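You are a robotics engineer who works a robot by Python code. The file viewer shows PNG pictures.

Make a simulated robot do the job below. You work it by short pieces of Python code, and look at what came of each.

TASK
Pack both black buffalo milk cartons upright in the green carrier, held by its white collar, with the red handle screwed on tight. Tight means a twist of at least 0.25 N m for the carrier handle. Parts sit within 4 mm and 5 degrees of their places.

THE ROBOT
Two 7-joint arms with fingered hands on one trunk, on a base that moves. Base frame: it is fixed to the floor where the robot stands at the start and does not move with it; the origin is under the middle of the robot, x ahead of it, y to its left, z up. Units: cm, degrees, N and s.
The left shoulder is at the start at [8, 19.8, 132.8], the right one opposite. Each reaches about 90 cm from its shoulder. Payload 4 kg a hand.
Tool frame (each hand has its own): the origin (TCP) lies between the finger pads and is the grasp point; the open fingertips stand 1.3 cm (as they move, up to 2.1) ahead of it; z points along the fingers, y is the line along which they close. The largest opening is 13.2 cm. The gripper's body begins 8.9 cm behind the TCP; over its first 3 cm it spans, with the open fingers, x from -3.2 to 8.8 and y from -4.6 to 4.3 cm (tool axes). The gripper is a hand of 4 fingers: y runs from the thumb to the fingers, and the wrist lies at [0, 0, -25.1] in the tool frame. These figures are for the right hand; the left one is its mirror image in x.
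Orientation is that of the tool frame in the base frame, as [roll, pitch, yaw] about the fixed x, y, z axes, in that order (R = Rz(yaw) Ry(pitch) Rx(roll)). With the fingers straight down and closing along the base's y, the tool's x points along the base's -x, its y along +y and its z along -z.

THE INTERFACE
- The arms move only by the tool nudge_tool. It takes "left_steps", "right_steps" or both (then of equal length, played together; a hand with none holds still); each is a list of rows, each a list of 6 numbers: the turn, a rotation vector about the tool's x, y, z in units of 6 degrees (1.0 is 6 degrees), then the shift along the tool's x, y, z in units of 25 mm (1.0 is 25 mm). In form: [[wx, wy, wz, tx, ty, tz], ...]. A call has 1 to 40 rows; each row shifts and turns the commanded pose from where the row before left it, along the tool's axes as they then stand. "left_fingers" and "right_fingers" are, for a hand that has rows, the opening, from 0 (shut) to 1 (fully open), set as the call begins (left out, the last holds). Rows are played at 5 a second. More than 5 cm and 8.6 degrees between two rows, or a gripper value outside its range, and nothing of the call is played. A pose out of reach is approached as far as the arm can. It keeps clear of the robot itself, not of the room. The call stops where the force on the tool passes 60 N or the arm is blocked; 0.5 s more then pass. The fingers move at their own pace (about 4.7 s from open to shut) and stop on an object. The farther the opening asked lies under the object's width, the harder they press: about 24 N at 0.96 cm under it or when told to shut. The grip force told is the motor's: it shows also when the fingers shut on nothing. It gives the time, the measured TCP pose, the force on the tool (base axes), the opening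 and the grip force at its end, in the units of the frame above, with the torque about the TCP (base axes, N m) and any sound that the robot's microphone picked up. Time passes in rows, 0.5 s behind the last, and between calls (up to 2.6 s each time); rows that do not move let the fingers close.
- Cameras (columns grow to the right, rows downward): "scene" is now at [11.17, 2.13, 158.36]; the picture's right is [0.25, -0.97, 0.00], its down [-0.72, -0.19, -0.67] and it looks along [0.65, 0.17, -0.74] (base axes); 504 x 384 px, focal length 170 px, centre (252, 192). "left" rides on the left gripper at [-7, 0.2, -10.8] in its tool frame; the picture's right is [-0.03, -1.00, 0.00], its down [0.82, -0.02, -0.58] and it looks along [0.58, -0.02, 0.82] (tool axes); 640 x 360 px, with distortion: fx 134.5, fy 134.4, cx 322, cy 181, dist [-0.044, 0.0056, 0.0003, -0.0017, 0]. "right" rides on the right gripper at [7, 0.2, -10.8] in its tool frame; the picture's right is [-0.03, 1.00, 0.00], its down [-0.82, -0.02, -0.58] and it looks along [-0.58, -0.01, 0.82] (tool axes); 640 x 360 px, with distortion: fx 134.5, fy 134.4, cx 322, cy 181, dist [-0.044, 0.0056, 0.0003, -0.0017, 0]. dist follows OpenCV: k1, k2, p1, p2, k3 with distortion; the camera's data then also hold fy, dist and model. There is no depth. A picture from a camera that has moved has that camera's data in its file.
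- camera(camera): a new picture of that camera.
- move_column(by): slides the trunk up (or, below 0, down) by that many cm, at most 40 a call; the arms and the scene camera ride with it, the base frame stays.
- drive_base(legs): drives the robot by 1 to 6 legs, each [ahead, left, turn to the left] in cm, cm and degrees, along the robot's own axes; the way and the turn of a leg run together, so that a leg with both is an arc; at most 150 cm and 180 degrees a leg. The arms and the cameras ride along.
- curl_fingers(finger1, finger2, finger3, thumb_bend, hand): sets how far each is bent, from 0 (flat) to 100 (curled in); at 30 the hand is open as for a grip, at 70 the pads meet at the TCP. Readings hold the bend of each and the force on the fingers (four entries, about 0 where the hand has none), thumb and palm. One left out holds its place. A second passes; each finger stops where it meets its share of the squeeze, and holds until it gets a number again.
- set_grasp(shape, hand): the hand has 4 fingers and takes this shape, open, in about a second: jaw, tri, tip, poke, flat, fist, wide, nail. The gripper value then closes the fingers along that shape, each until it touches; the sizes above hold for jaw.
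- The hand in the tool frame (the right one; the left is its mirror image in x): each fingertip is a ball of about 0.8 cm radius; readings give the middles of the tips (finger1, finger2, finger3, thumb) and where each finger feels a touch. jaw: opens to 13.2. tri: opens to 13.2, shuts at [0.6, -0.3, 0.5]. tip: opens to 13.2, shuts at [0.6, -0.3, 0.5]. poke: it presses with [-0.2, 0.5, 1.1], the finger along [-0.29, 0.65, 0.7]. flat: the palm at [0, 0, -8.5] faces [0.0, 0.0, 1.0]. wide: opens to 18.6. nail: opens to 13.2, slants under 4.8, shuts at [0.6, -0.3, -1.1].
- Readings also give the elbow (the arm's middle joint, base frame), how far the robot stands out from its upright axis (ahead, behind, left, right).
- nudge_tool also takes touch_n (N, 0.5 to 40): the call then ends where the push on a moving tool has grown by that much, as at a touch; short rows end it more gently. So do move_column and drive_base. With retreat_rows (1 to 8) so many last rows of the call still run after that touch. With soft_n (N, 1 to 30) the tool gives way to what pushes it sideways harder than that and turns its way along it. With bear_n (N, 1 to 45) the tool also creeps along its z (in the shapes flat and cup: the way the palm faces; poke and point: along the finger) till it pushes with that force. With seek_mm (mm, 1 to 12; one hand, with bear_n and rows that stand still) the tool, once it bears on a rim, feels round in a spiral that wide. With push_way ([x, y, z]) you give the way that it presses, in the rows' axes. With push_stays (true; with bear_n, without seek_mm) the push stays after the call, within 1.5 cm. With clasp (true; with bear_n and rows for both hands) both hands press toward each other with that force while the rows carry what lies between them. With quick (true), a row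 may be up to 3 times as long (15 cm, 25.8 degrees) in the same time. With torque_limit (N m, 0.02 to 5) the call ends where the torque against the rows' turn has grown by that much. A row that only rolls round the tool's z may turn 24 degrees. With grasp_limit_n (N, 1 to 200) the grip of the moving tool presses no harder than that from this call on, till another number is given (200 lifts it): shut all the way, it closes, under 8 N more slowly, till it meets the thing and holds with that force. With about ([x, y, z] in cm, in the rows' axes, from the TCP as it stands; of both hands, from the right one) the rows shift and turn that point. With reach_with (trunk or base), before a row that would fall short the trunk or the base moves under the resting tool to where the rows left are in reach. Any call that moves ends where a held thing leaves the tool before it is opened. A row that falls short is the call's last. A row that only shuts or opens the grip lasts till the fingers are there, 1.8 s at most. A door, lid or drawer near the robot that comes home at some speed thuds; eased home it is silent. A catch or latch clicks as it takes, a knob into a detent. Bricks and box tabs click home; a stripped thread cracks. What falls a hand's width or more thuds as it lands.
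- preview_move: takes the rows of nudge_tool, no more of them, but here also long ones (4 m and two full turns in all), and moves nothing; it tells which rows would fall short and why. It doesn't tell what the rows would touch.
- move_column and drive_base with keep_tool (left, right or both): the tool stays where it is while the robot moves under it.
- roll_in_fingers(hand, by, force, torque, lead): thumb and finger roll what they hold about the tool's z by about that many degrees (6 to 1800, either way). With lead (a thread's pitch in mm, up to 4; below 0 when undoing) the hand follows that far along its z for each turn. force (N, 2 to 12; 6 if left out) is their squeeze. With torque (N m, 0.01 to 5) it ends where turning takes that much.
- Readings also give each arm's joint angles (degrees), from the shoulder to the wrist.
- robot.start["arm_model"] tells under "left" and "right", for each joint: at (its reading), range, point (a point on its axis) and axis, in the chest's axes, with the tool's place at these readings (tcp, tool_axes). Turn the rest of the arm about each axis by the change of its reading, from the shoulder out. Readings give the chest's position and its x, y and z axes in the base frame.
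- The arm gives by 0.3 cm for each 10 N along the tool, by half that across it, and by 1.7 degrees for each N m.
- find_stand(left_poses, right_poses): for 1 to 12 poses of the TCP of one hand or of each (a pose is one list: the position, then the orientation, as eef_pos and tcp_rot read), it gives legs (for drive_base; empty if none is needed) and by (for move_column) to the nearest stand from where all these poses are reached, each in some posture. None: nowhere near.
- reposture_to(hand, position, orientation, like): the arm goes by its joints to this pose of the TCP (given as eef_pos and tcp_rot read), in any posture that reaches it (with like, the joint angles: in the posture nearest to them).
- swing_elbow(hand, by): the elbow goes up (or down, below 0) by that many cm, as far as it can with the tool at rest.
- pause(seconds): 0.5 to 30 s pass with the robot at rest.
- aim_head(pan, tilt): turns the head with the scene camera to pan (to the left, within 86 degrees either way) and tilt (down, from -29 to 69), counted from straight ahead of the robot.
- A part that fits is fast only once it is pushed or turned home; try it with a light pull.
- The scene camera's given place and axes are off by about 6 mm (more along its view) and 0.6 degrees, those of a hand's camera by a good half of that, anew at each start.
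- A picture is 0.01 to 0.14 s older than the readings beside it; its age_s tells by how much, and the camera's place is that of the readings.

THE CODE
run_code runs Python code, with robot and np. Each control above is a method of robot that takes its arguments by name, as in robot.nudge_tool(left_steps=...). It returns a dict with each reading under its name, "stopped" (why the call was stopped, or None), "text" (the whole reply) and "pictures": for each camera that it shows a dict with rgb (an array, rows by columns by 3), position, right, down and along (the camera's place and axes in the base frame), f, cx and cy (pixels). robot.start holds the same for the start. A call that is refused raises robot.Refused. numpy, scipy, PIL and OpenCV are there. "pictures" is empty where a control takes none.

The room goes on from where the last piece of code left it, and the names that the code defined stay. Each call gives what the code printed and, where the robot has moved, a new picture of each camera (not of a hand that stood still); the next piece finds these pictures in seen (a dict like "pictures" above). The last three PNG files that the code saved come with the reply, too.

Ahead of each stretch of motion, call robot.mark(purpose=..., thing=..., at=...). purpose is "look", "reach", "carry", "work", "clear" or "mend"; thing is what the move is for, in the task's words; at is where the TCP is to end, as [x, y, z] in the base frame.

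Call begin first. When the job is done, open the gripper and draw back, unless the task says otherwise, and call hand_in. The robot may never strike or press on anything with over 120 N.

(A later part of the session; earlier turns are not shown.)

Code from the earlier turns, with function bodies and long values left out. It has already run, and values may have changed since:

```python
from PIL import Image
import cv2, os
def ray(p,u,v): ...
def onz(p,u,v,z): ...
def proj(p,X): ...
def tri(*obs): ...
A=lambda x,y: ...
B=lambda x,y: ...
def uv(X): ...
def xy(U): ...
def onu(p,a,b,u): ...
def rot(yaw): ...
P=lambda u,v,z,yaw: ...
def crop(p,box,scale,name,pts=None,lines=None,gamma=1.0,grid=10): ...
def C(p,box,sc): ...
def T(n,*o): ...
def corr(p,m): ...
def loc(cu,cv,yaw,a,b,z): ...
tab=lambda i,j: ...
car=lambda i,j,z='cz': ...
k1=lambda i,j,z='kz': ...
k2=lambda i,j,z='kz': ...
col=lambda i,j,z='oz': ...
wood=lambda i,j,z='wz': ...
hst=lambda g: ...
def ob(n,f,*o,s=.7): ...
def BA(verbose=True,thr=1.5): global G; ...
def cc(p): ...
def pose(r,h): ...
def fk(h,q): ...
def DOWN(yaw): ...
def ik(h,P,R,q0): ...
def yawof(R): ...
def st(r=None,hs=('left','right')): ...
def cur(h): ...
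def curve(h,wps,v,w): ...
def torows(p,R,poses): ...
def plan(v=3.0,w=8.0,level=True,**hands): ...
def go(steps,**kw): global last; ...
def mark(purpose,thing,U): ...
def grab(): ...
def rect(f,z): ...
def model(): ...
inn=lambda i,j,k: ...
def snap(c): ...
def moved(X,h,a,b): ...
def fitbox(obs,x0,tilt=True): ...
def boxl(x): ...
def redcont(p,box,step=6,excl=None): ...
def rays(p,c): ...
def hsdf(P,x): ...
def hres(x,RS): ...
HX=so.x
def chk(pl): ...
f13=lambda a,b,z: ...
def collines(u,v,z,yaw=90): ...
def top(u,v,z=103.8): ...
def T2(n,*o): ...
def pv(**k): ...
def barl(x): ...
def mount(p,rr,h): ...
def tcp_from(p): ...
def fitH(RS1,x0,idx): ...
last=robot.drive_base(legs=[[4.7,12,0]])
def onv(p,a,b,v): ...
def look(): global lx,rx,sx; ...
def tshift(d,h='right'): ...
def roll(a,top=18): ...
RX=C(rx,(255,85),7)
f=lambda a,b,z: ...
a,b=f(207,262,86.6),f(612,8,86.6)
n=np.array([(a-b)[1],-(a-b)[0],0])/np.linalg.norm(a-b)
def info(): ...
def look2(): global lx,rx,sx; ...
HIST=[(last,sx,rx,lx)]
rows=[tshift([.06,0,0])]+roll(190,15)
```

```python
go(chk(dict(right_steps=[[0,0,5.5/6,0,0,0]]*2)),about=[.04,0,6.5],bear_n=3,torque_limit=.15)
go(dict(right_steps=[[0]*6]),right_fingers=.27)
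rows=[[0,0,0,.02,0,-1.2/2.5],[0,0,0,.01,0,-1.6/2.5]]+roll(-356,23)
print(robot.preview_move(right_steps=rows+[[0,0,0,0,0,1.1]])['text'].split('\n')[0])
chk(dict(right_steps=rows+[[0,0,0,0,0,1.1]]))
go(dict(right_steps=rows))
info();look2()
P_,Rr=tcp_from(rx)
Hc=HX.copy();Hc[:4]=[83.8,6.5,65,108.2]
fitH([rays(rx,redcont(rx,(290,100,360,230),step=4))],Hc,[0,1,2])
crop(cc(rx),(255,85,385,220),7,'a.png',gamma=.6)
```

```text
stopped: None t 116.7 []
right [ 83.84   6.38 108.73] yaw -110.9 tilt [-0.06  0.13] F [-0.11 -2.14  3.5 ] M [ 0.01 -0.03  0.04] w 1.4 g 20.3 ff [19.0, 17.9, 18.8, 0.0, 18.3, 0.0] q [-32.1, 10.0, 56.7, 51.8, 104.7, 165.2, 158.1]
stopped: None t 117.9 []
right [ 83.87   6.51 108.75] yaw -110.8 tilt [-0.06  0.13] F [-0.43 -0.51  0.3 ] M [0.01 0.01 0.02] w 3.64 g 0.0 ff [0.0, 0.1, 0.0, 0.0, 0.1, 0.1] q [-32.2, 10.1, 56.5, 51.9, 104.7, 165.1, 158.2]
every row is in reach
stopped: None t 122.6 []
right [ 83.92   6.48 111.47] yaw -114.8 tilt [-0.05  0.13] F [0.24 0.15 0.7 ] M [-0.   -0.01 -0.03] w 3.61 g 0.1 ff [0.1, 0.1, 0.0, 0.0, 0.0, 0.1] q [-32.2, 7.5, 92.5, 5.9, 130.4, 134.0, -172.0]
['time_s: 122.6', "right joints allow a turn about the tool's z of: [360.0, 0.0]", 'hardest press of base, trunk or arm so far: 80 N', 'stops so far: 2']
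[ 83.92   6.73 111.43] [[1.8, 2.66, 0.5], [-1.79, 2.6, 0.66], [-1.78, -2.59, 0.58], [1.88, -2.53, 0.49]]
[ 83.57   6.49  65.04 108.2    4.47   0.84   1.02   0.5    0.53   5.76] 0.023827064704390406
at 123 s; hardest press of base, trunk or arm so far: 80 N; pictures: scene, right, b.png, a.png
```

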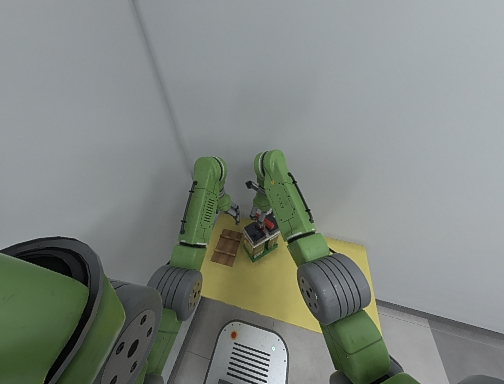

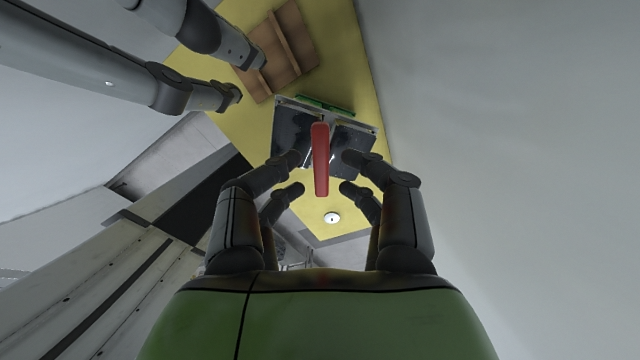

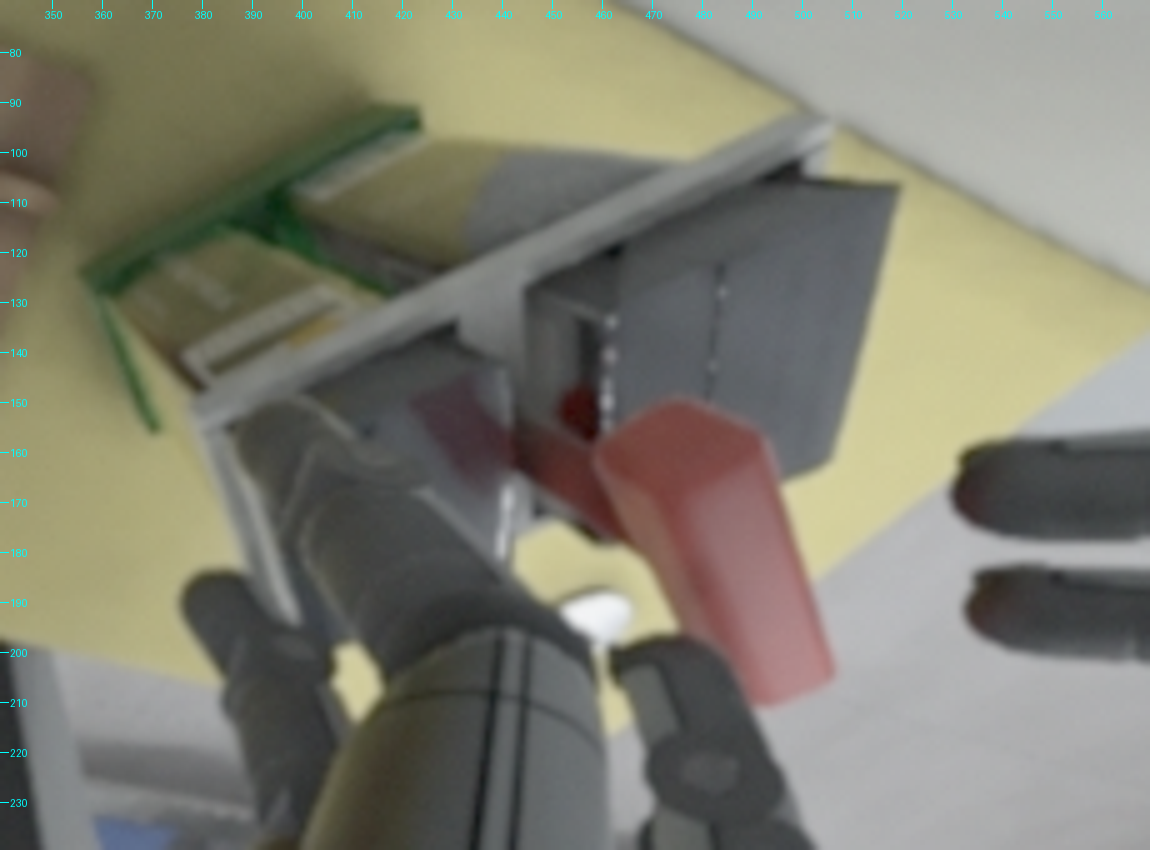

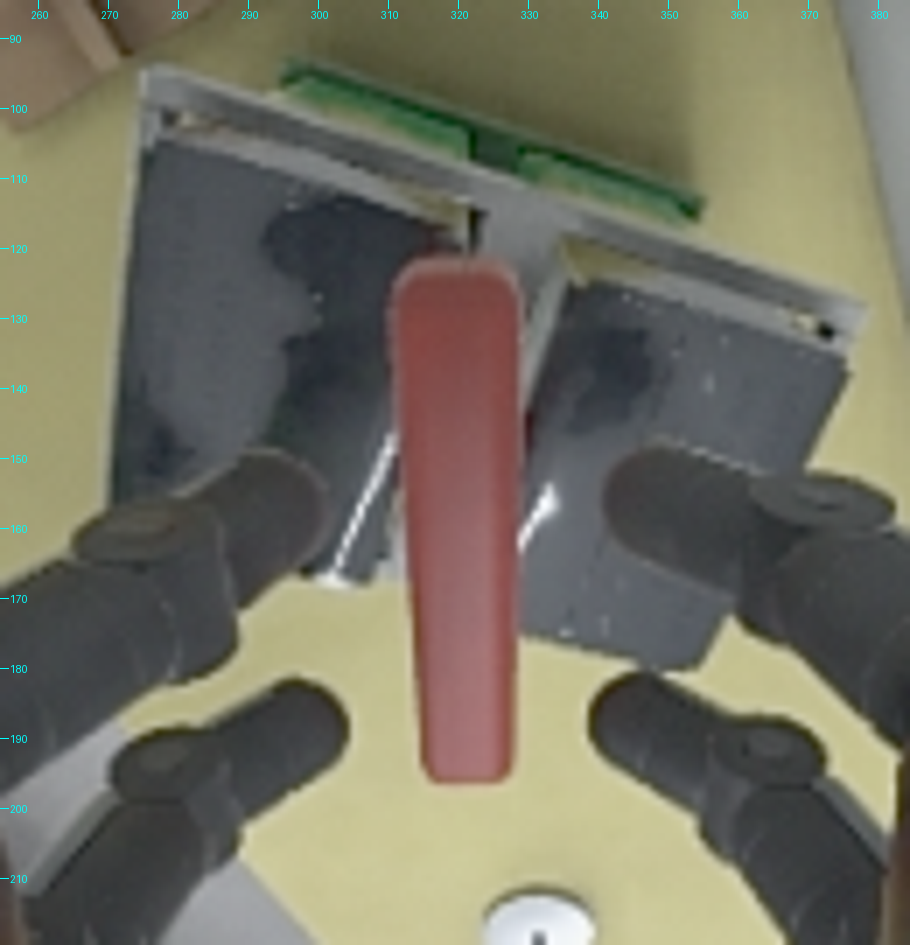

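```python
go(chk(dict(right_steps=[[0,0,0,-.03,-.02,1.0/2.5],[0,0,0,0,0,1.1/2.5],[0,0,0,0,0,.7/2.5]])))
go(dict(right_steps=[[0]*6]),right_fingers=0,grasp_limit_n=16)
print(last.get('right_touch'))
assert 1.1<last['right_grip_width']<2 and np.linalg.norm(last['right_ft_force'])<6
go(chk(dict(right_steps=roll(358,13))),bear_n=3,torque_limit=.15)
info();look2()
```

```text
stopped: None t 123.4 []
right [ 83.74   6.44 108.66] yaw -115.0 tilt [-0.22 -0.01] F [ 0.03 -0.32 -0.5 ] M [-0.   -0.02 -0.01] w 3.61 g 0.1 ff [0.1, 0.0, 0.0, 0.0, 0.1, 0.1] q [-32.3, 4.6, 90.1, 8.9, 132.8, 130.3, -169.3]
stopped: None t 125.0 []
right [ 83.79   6.42 108.64] yaw -114.9 tilt [-0.14  0.17] F [ 0.74 -1.21 -0.2 ] M [-0.01 -0.02  0.01] w 1.23 g 16.1 ff [14.9, 16.0, 14.0, 0.0, 15.3, 0.0] q [-32.3, 4.5, 90.1, 9.0, 132.9, 130.2, -169.3]
[[1.81, 0.99, 0.48], [-1.82, 0.88, 0.54], [-1.78, -0.92, 0.52], [1.99, -0.84, 0.47]]
stopped: None t 131.4 []
right [ 83.8    6.46 108.58] yaw -113.1 tilt [0.35 0.07] F [ 1.61 -1.83  2.9 ] M [-0.03 -0.03  0.02] w 1.31 g 15.8 ff [14.7, 16.8, 14.6, 0.0, 14.8, 0.0] q [-32.4, 9.6, 57.4, 51.8, 104.3, 165.2, 160.5]
['time_s: 131.4', "right joints allow a turn about the tool's z of: [10.0, -360.0]", 'hardest press of base, trunk or arm so far: 80 N', 'stops so far: 2']
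[ 83.7    6.49 108.48] [[1.75, 1.53, 0.5], [-1.79, 1.4, 0.5], [-1.78, -1.36, 0.48], [1.92, -1.27, 0.48]]
at 131 s; hardest press of base, trunk or arm so far: 80 N; pictures: scene, right, b.png
```

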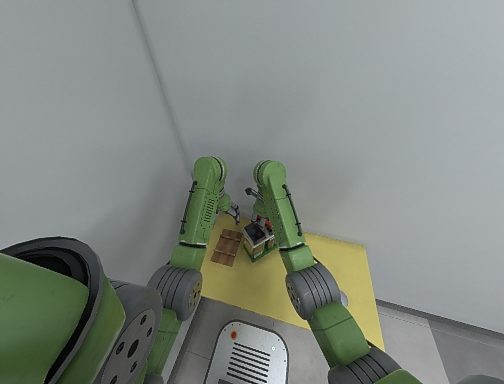

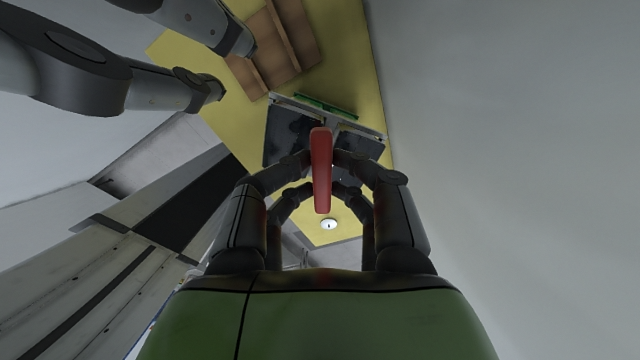

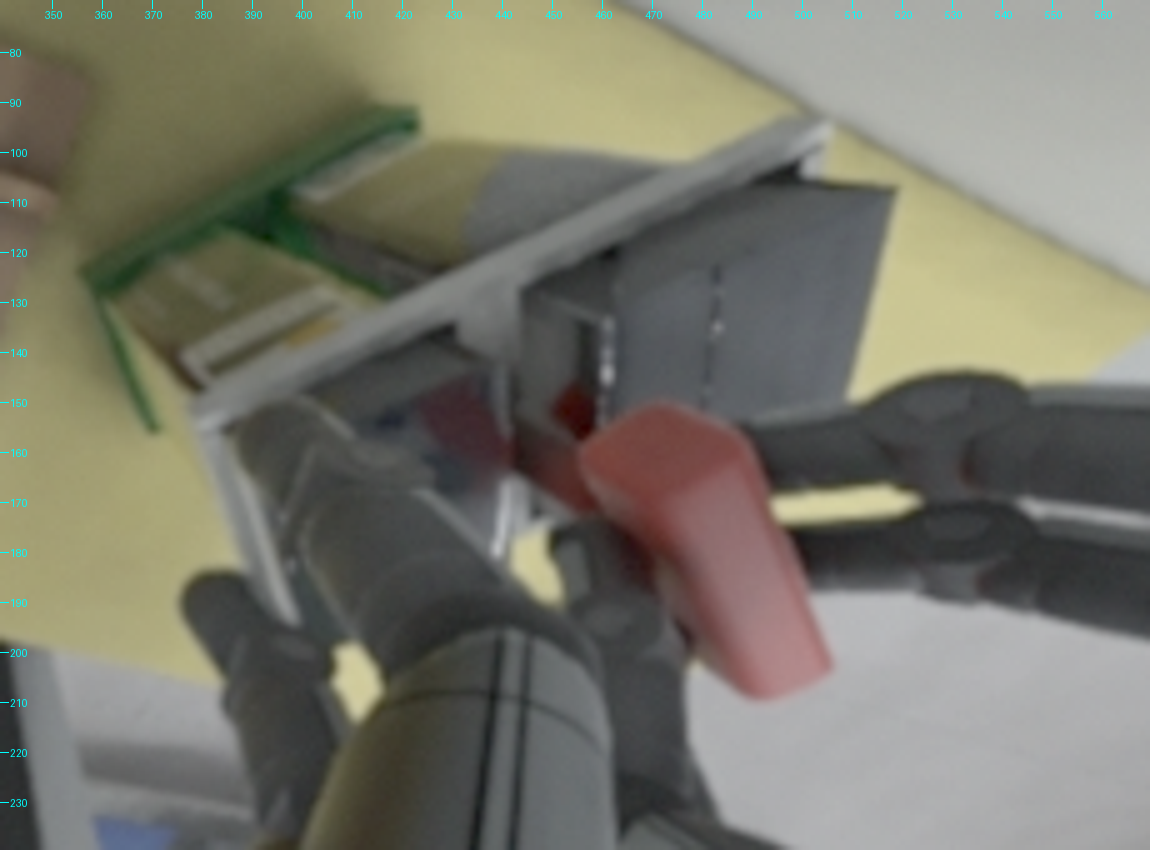

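```python
def regrip(back=358,grip=16):
    go(dict(right_steps=[[0]*6]),right_fingers=.27)
    assert last['right_grip_width']>3.3
    rows=[[0,0,0,0,0,-1.2/2.5],[0,0,0,0,0,-1.6/2.5]]+roll(-back,23)
    go(chk(dict(right_steps=rows)))
    p=snap('right');P_,Rr=tcp_from(p);c=cur('right')
    Hc=HX.copy();Hc[:4]=[uv(P_)[0],uv(P_)[1],c[3]+360,uv(P_)[2]-3.2]
    x=fitH([rays(p,redcont(p,(290,100,360,230),step=4))],Hc,[0,1,2])
    assert np.linalg.norm(x[:2]-Hc[:2])<.7 and abs(x[2]-Hc[2])<6
    go(chk(dict(right_steps=[[0,0,0,0,0,1.0/2.5],[0,0,0,0,0,1.1/2.5],[0,0,0,0,0,.65/2.5]])))
    go(dict(right_steps=[[0]*6]),right_fingers=0,grasp_limit_n=grip)
    assert 1.1<last['right_grip_width']<2 and np.linalg.norm(last['right_ft_force'])<6
regrip()
go(chk(dict(right_steps=roll(360,12))),bear_n=3,torque_limit=.15)
info();look2()
```

```text
stopped: None t 132.7 []
right [ 83.69   6.33 108.29] yaw -112.9 tilt [0.17 0.15] F [-0.48 -0.29 -0.2 ] M [-0.02 -0.01 -0.04] w 3.53 g 0.0 ff [0.0, 0.0, 0.0, 0.0, 0.0, 0.1] q [-32.4, 9.6, 57.1, 52.0, 104.5, 165.1, 160.4]
stopped: None t 137.2 []
right [ 83.7    6.46 111.14] yaw -115.0 tilt [-0.05  0.13] F [ 0.51 -0.43  0.7 ] M [0.02 0.01 0.03] w 3.55 g 0.0 ff [0.0, 0.0, 0.0, 0.0, 0.1, 0.1] q [-32.4, 5.8, 91.4, 9.5, 129.4, 135.4, -172.8]
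[ 83.46   6.39 246.26 107.99   4.47   0.84   1.02   0.5    0.53   5.76] 0.027654852986663342
stopped: None t 138.1 []
right [ 83.41   6.52 108.47] yaw -115.1 tilt [0.04 0.09] F [-0.95  0.74  0.6 ] M [ 0.02 -0.01  0.  ] w 3.55 g 0.0 ff [0.0, 0.0, 0.0, 0.0, 0.0, 0.1] q [-32.5, 3.2, 88.6, 12.7, 132.0, 131.6, -169.9]
stopped: None t 140.5 []
right [ 83.4    6.51 108.44] yaw -115.1 tilt [0.08 0.18] F [-1.43  0.45  0.5 ] M [0.03 0.   0.01] w 1.42 g 15.4 ff [13.9, 12.7, 13.0, 0.0, 14.9, 0.0] q [-32.5, 3.1, 88.7, 12.8, 132.1, 131.5, -169.9]
stopped: None t 147.3 []
right [ 83.51   6.5  108.23] yaw -115.1 tilt [0.18 0.14] F [-1.68  0.71  3.4 ] M [0.02 0.03 0.03] w 1.45 g 16.4 ff [15.6, 14.0, 14.0, 0.1, 18.2, 0.1] q [-32.5, 9.4, 56.4, 52.9, 104.5, 165.3, 162.6]
['time_s: 147.3', "right joints allow a turn about the tool's z of: [0.0, -360.0]", 'hardest press of base, trunk or arm so far: 80 N', 'stops so far: 2']
[ 83.41   6.66 108.12] [[1.82, 1.57, 0.43], [-1.77, 1.76, 0.39], [-1.79, -1.14, 0.43], [1.81, -1.28, 0.37]]
at 147 s; hardest press of base, trunk or arm so far: 80 N; pictures: scene, b.png
```

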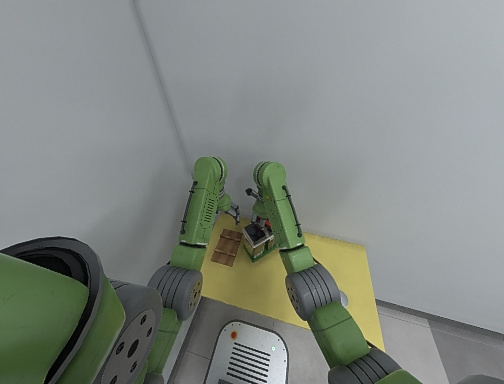

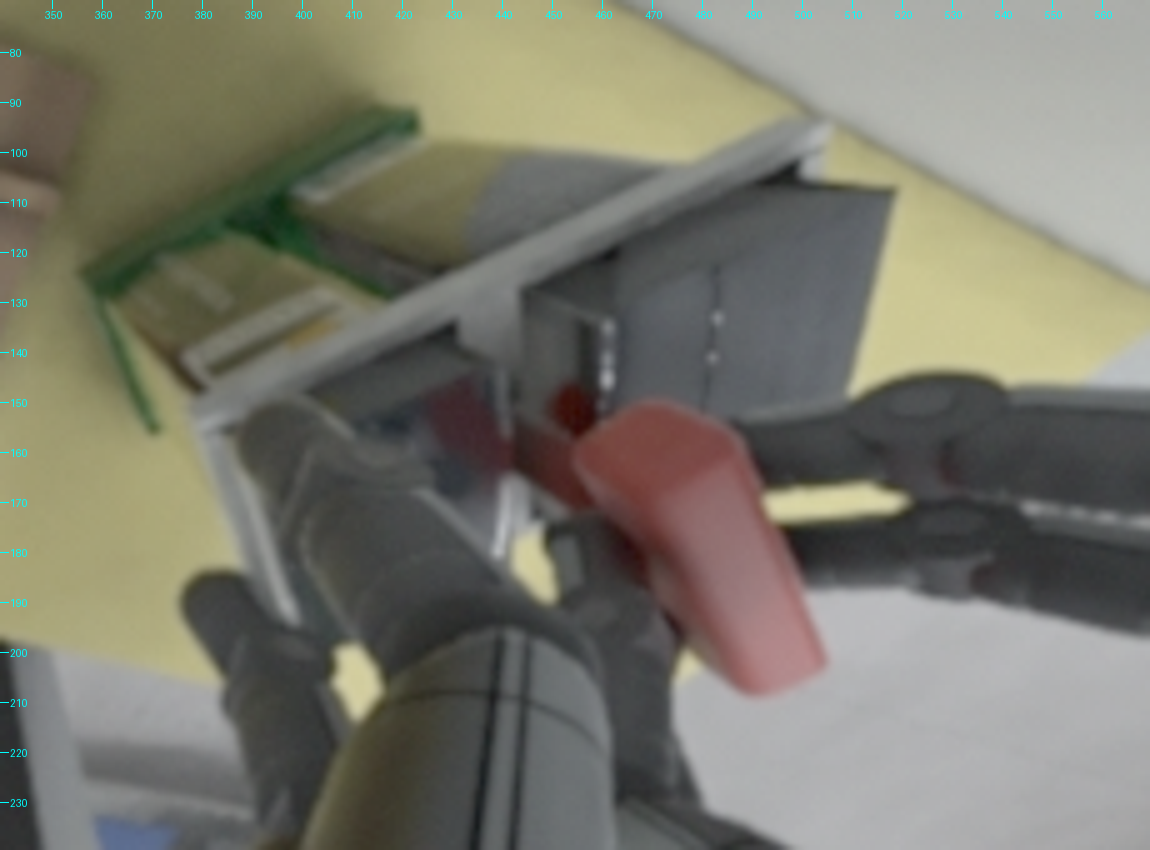

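```python
ims=[]
for h_ in HIST[3:]:
    p=h_[3];crop(p,(445,140,520,220),6,'t.png',gamma=.6);ims.append(np.array(Image.open('t.png')))
    a=p['rgb'].astype(np.float32);b=HIST[3][3]['rgb'].astype(np.float32)
    g=lambda a,bx:a[bx[1]:bx[3],bx[0]:bx[2]].mean(2)
    rd=lambda a,bx:(a[...,0]-a[...,1])[bx[1]:bx[3],bx[0]:bx[2]].copy()
    def sh(x,y):
        W=np.eye(2,3,dtype=np.float32);return cv2.findTransformECC(x,y,W,cv2.MOTION_TRANSLATION)[1][:,2]
    print(sh(g(b,(400,90,510,130)),g(a,(400,90,510,130))),sh(rd(b,(458,145,512,215)),rd(a,(458,145,512,215))))
Image.fromarray(np.hstack(ims)).save('a.png');os.remove('t.png')
print(proj(cc(lx),[xy([83.9,6.4,108]),xy([83.9,6.4,107])]))
crop(cc(rx),(255,85,385,220),7,'b.png',gamma=.6)
```

```text
[-0.  0.] [-0.  0.]
[-0.59  0.32] [-1.38 -0.33]
[-0.52  0.55] [-2.58 -0.92]
[[481.06 179.02]
 [472.88 173.99]]
at 147 s; hardest press of base, trunk or arm so far: 80 N; pictures: a.png, b.png
```

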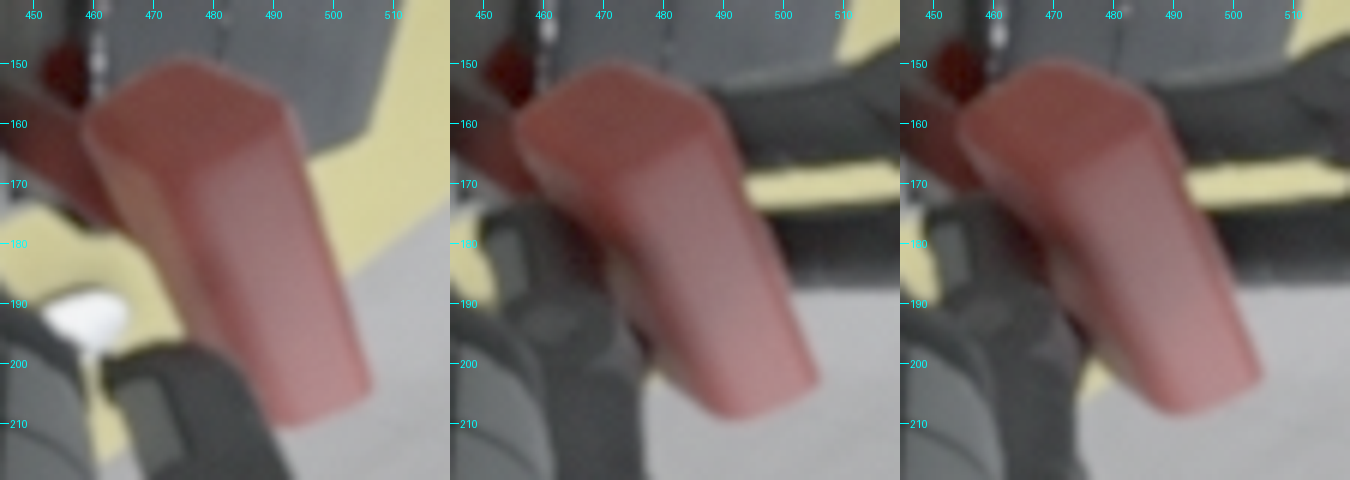

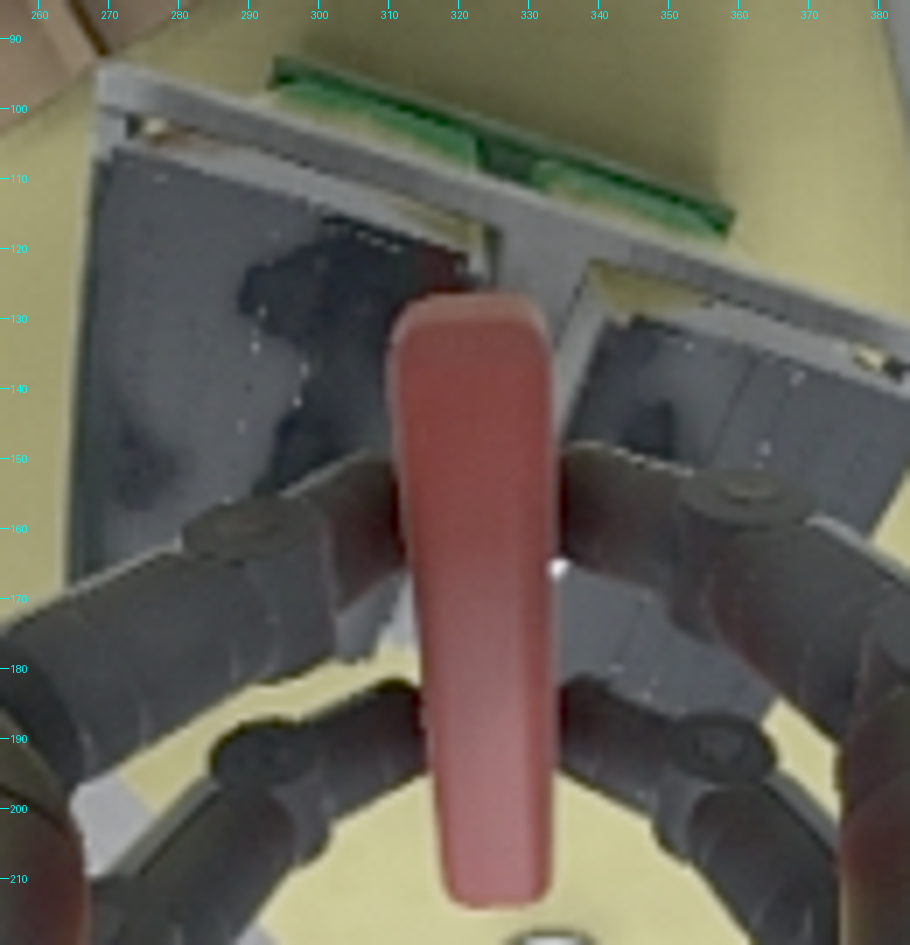

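```python
def regrip(back=360,grip=16,zh=107.9):
    go(dict(right_steps=[[0]*6]),right_fingers=.27)
    assert last['right_grip_width']>3.3
    rows=[[0,0,0,0,0,-1.2/2.5],[0,0,0,0,0,-1.7/2.5]]+roll(-back,23)
    go(chk(dict(right_steps=rows)))
    p=snap('right');P_,Rr=tcp_from(p);c=cur('right')
    Hc=HX.copy();Hc[:4]=[uv(P_)[0],uv(P_)[1],c[3]+360,zh]
    x=fitH([rays(p,redcont(p,(290,100,360,230),step=4))],Hc,[0,1,2])
    assert np.linalg.norm(x[:2]-Hc[:2])<.8 and abs(x[2]-Hc[2])<7
    d=Rr.inv().apply(xy([x[0],x[1],zh])-P_)+[.18,.14,0]
    dz=(c[2]+uv(P_)[2])/2-(zh+.42);print('corr',d,dz)
    go(chk(dict(right_steps=[[0,0,0,d[0]/2.5,d[1]/2.5,.36*dz/2.5],[0,0,0,0,0,.4*dz/2.5],[0,0,0,0,0,.24*dz/2.5]])))
    go(dict(right_steps=[[0]*6]),right_fingers=0,grasp_limit_n=grip)
    assert 1.1<last['right_grip_width']<2 and np.linalg.norm(last['right_ft_force'])<6
regrip(zh=107.9)
go(chk(dict(right_steps=roll(360,11))),bear_n=3,torque_limit=.15)
info();look2()
```

```text
stopped: None t 149.4 []
right [ 83.51   6.57 108.17] yaw -115.2 tilt [0.13 0.05] F [-0.37  0.6   0.4 ] M [ 0.01  0.01 -0.02] w 3.63 g 0.1 ff [0.0, 0.0, 0.1, 0.0, 0.1, 0.0] q [-32.5, 9.3, 56.7, 52.6, 104.7, 165.0, 162.9]
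stopped: None t 153.9 []
right [ 83.46   6.42 110.93] yaw -114.9 tilt [0.44 0.24] F [ 0.55  0.59 -0.3 ] M [-0.01 -0.02  0.04] w 3.62 g 0.1 ff [0.0, 0.1, 0.0, 0.1, 0.0, 0.0] q [-32.6, 4.2, 91.7, 11.1, 129.2, 135.5, -172.6]
[ 83.39   6.48 246.15 107.9    4.47   0.84   1.02   0.5    0.53   5.76] 0.024003414288721256
corr [0.03 0.31 3.12] 2.6554010402708883
stopped: None t 154.7 []
right [ 83.71   6.11 108.4 ] yaw -114.9 tilt [0.31 0.19] F [ 1.14 -0.38  0.3 ] M [-0.01 -0.01  0.03] w 3.62 g 0.0 ff [0.1, 0.1, 0.0, 0.0, 0.0, 0.0] q [-32.1, 3.1, 88.0, 13.7, 131.8, 131.7, -170.4]
stopped: None t 156.2 []
right [ 83.71   6.12 108.35] yaw -114.9 tilt [0.31 0.19] F [ 0.07 -0.12  0.5 ] M [0.01 0.01 0.  ] w 1.5 g 16.1 ff [12.3, 12.7, 12.6, 0.1, 12.7, 0.1] q [-32.1, 3.0, 88.1, 13.7, 131.8, 131.7, -170.4]
stopped: stopped in row 14 (right hand): the torque grew by the amount asked; the commanded pose is now the measured one t 159.5 []
right [ 83.61   6.59 108.39] yaw 117.9 tilt [0.26 0.36] F [-1.39  3.63 -0.1 ] M [-0.04 -0.01 -0.15] w 1.52 g 16.4 ff [15.6, 13.3, 15.5, 0.1, 13.9, 0.1] q [-32.2, 5.6, 68.6, 40.0, 118.0, 150.4, -57.2]
['time_s: 159.5', "right joints allow a turn about the tool's z of: [240.0, -130.0]", 'hardest press of base, trunk or arm so far: 80 N', 'stops so far: 2', 'stopped in row 14 (right hand): the torque grew by the amount asked; the commanded pose is now the measured one']
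[ 83.57   6.75 108.31] [[1.81, 1.32, 0.49], [-1.8, 1.3, 0.47], [-1.82, -1.39, 0.43], [1.77, -1.5, 0.64]]
at 160 s; hardest press of base, trunk or arm so far: 80 N; pictures: scene, right, b.png
```

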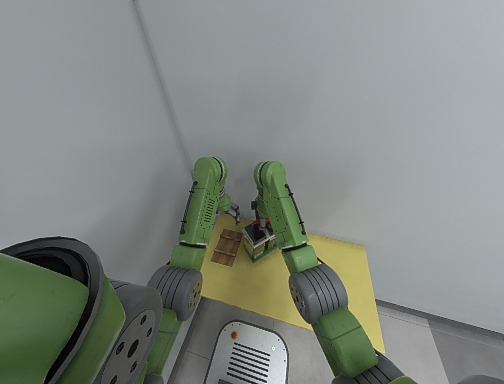

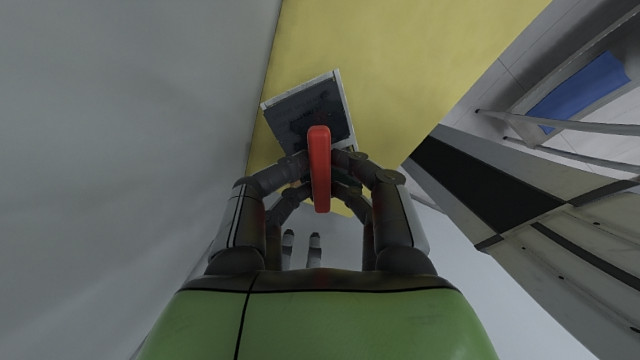

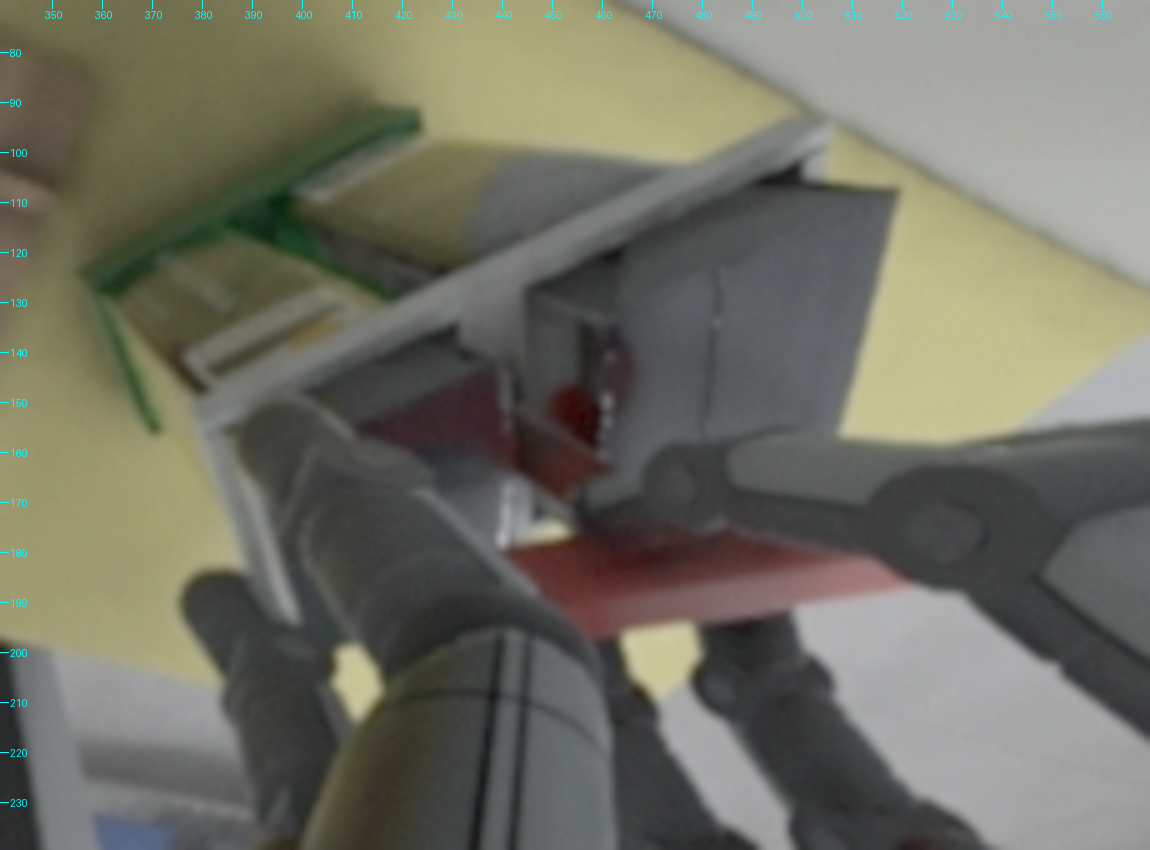

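```python
rows=[tshift([-.03,.08,0])]+[[0,0,1.5/6,0,0,0]]*30
go(chk(dict(right_steps=rows)),right_fingers=0,grasp_limit_n=24,torque_limit=.5)
info();look2()
```

```text
stopped: stopped in row 16 (right hand): the torque grew by the amount asked; the commanded pose is now the measured one t 165.0 []
right [ 83.62   6.61 108.37] yaw 98.3 tilt [0.28 0.14] F [ 1.98  1.79 -0.2 ] M [-0.07 -0.08  0.33] w 1.53 g 24.7 ff [20.3, 23.6, 21.0, 0.1, 25.1, 0.0] q [-32.4, 5.8, 66.2, 42.6, 116.8, 151.5, -38.4]
['time_s: 165.0', "right joints allow a turn about the tool's z of: [220.0, -150.0]", 'hardest press of base, trunk or arm so far: 80 N', 'stops so far: 2', 'stopped in row 16 (right hand): the torque grew by the amount asked; the commanded pose is now the measured one']
[ 83.65   6.72 108.23] [[1.87, 1.24, 0.36], [-1.83, 1.5, 0.56], [-1.81, -1.29, 0.48], [1.81, -1.47, 0.31]]
at 165 s; hardest press of base, trunk or arm so far: 80 N; pictures: scene, right, b.png
```

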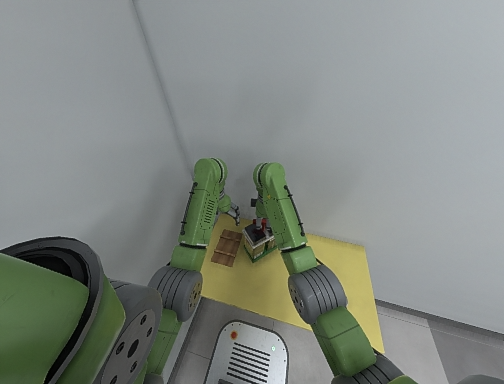

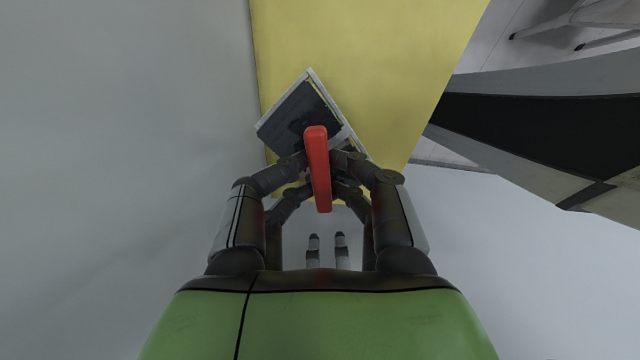

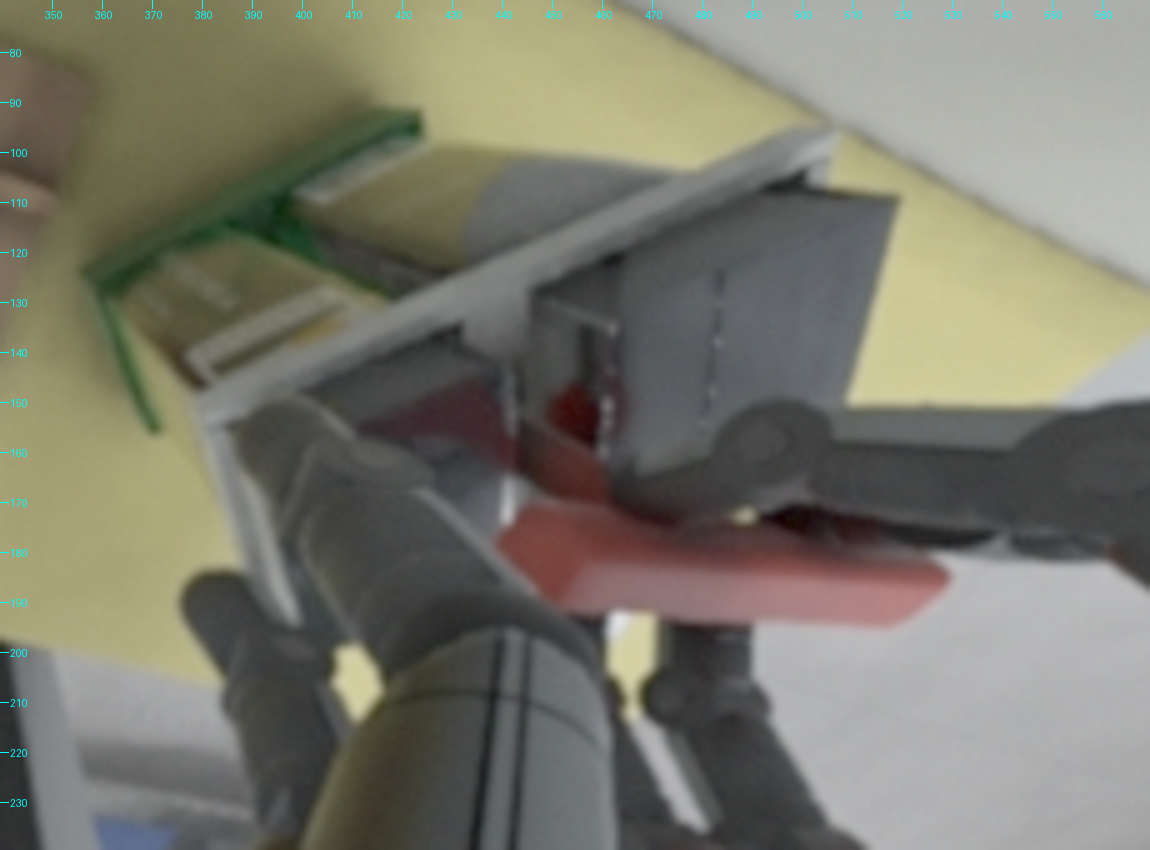

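```python
c=cur('right');mark('mend','green carrier',[c[0],c[1],c[2]])
rows=[tshift([.06,.06,.1])]+[[0,0,0,0,0,-.12/2.5]]*3+[[0]*6]*2
go(chk(dict(right_steps=rows)))
info();print(last.get('right_mean force'),last['right_fingertips'],last['right_touch'])
```

```text
stopped: None t 166.4 []
right [ 83.83   6.64 108.27] yaw 98.3 tilt [0.32 0.55] F [ -0.74   1.21 -12.7 ] M [-0.13  0.09  0.27] w 1.54 g 24.2 ff [19.9, 23.3, 19.8, 0.0, 22.2, 0.1] q [-32.3, 5.4, 66.7, 42.2, 118.2, 150.1, -37.1]
['time_s: 166.4', "right joints allow a turn about the tool's z of: [220.0, -150.0]", 'hardest press of base, trunk or arm so far: 80 N', 'stops so far: 2']
[-1.57, 0.21, -12.03] [[1.78, 1.23, 0.51], [-1.83, 1.5, 0.56], [-1.81, -1.29, 0.48], [1.81, -1.47, 0.31]] [[1.73, 0.6, 0.43], [-1.88, 0.98, 0.57], [-1.78, -0.78, 0.44], [1.78, -1.11, 0.38]]
at 166 s; hardest press of base, trunk or arm so far: 80 N; pictures: scene
```

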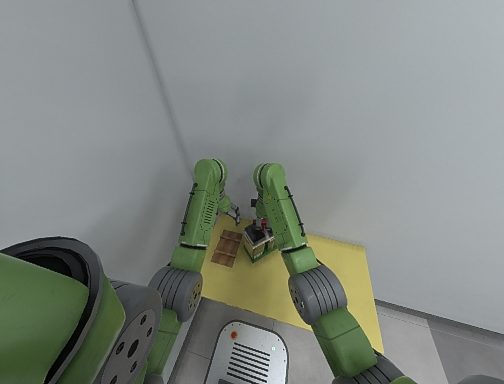

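```python
rows=[[0,0,0,0,0,-.14/2.5]]+roll(47,3)
go(chk(dict(right_steps=rows)),torque_limit=.18)
info();look2()
```

```text
stopped: None t 172.9 []
right [ 83.62   6.64 108.32] yaw 51.5 tilt [0.34 0.11] F [ -0.74  -1.36 -15.1 ] M [-0.04  0.06  0.3 ] w 1.52 g 23.8 ff [20.7, 22.4, 19.8, 0.0, 23.4, 0.0] q [-32.7, 8.3, 57.9, 51.4, 109.5, 159.7, 1.3]
['time_s: 172.9', "right joints allow a turn about the tool's z of: [170.0, -200.0]", 'hardest press of base, trunk or arm so far: 80 N', 'stops so far: 2']
[ 83.65   6.76 108.29] [[1.78, 1.23, 0.51], [-1.83, 1.5, 0.56], [-1.81, -1.29, 0.48], [1.82, -1.64, 0.54]]
at 173 s; hardest press of base, trunk or arm so far: 80 N; pictures: scene, right, b.png
```

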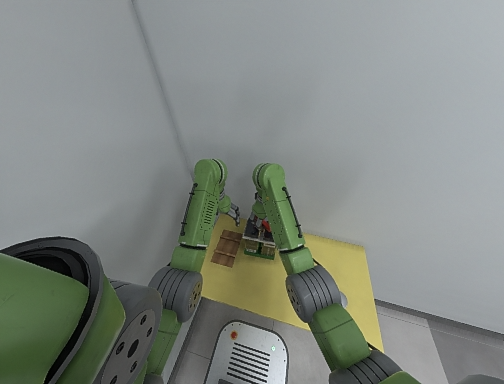

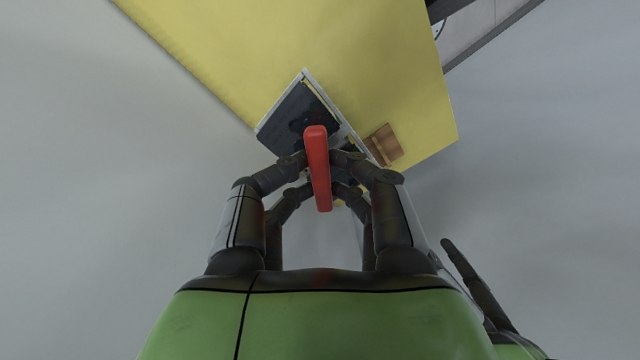

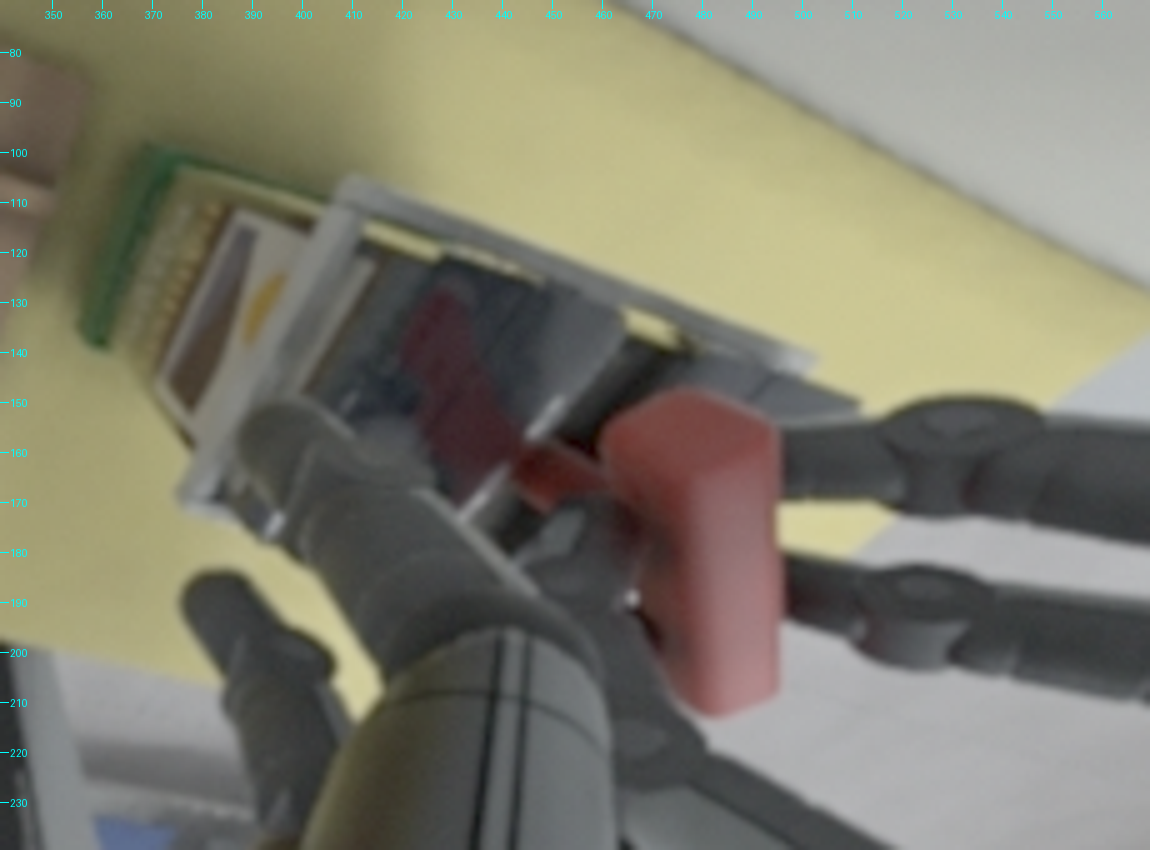

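```python
c=cur('right');mark('work','red handle',c)
rows=[[0,0,0,0,0,.17/2.5]]*3+[[0,0,1/6,0,0,0]]*12
go(chk(dict(right_steps=rows)),torque_limit=.11)
info();look2()
```

```text
stopped: stopped in row 6 (right hand): the torque grew by the amount asked; the commanded pose is now the measured one t 174.6 []
right [ 83.82   6.72 108.39] yaw 50.3 tilt [0.19 0.23] F [0.16 1.92 0.6 ] M [0.02 0.01 0.21] w 1.49 g 24.2 ff [22.7, 22.3, 21.6, 0.0, 23.6, 0.0] q [-32.4, 8.3, 58.4, 49.8, 112.5, 156.6, 5.2]
['time_s: 174.6', "right joints allow a turn about the tool's z of: [170.0, -200.0]", 'hardest press of base, trunk or arm so far: 80 N', 'stops so far: 2', 'stopped in row 6 (right hand): the torque grew by the amount asked; the commanded pose is now the measured one']
[ 83.68   6.67 108.2 ] [[1.78, 1.23, 0.51], [-1.83, 1.5, 0.56], [-1.81, -1.29, 0.48], [1.82, -1.58, 0.41]]
at 175 s; hardest press of base, trunk or arm so far: 80 N; pictures: scene, b.png
```

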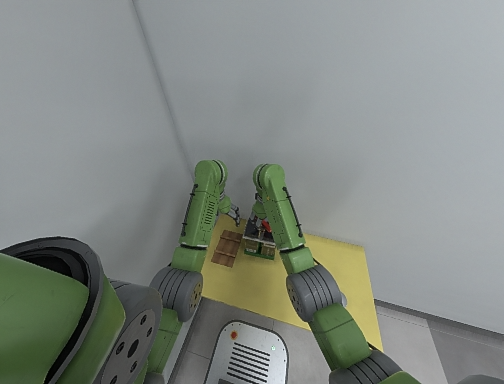

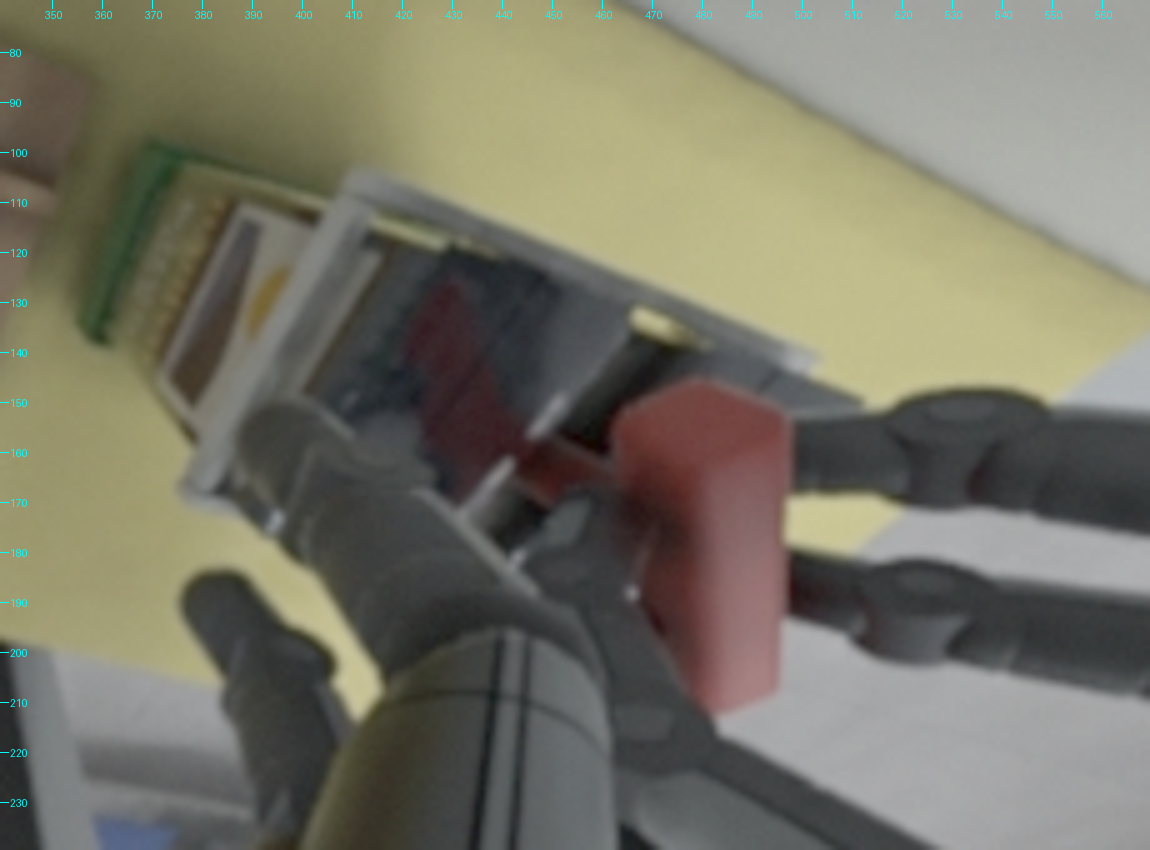

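```python
mark('clear','red handle',[80,-12,112])
go(dict(right_steps=[[0]*6]),right_fingers=.36)
assert last['right_grip_width']>4
c=cur('right')
print(ik('right',xy([81,-12,111.5]),DOWN(60),np.array(last['right_joint angles'])))
pl=chk(plan(right=[[c[0],c[1],111.5,c[3]],[83.3,1,113,54],[81,-12,111.5,60]],v=2.4))
go(pl,right_fingers=.8)
sx,rx,lx=snap('scene'),snap('right'),snap('left')
crop(cc(sx),(200,195,365,315),7,'a.png',gamma=.65,lines=rect(car,'Z')+rect(wood,'wz'),pts=[xy([70.45,-30.5,84.2])])
crop(cc(lx),(340,70,570,240),5,'b.png',gamma=.6)
crop(cc(rx),(170,130,400,340),5,'c.png',gamma=.6)
```

```text
stopped: None t 175.9 []
right [ 83.62   6.51 108.23] yaw 49.8 tilt [0.26 0.31] F [-0.77 -1.05 -0.5 ] M [-0.02 -0.04 -0.01] w 4.74 g 0.1 ff [0.0, 0.0, 0.1, 0.0, 0.0, 0.0] q [-32.4, 8.1, 58.4, 50.0, 112.4, 156.8, 5.5]
(array([-11.1 , -24.52,  95.  ,  47.53, 106.27, 163.41, -32.09]), np.float64(0.0017539428939745674))
stopped: None t 178.6 []
right [ 81.27 -11.78 111.83] yaw 59.9 tilt [0.34 0.38] F [ 0.42 -0.41 -0.5 ] M [ 0.02 -0.01  0.01] w 10.54 g 0.1 ff [0.0, 0.0, 0.0, 0.0, 0.0, 0.0] q [-11.1, -24.2, 96.3, 46.1, 107.3, 162.7, -31.1]
at 179 s; hardest press of base, trunk or arm so far: 80 N; pictures: scene, right, a.png, b.png, c.png
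```

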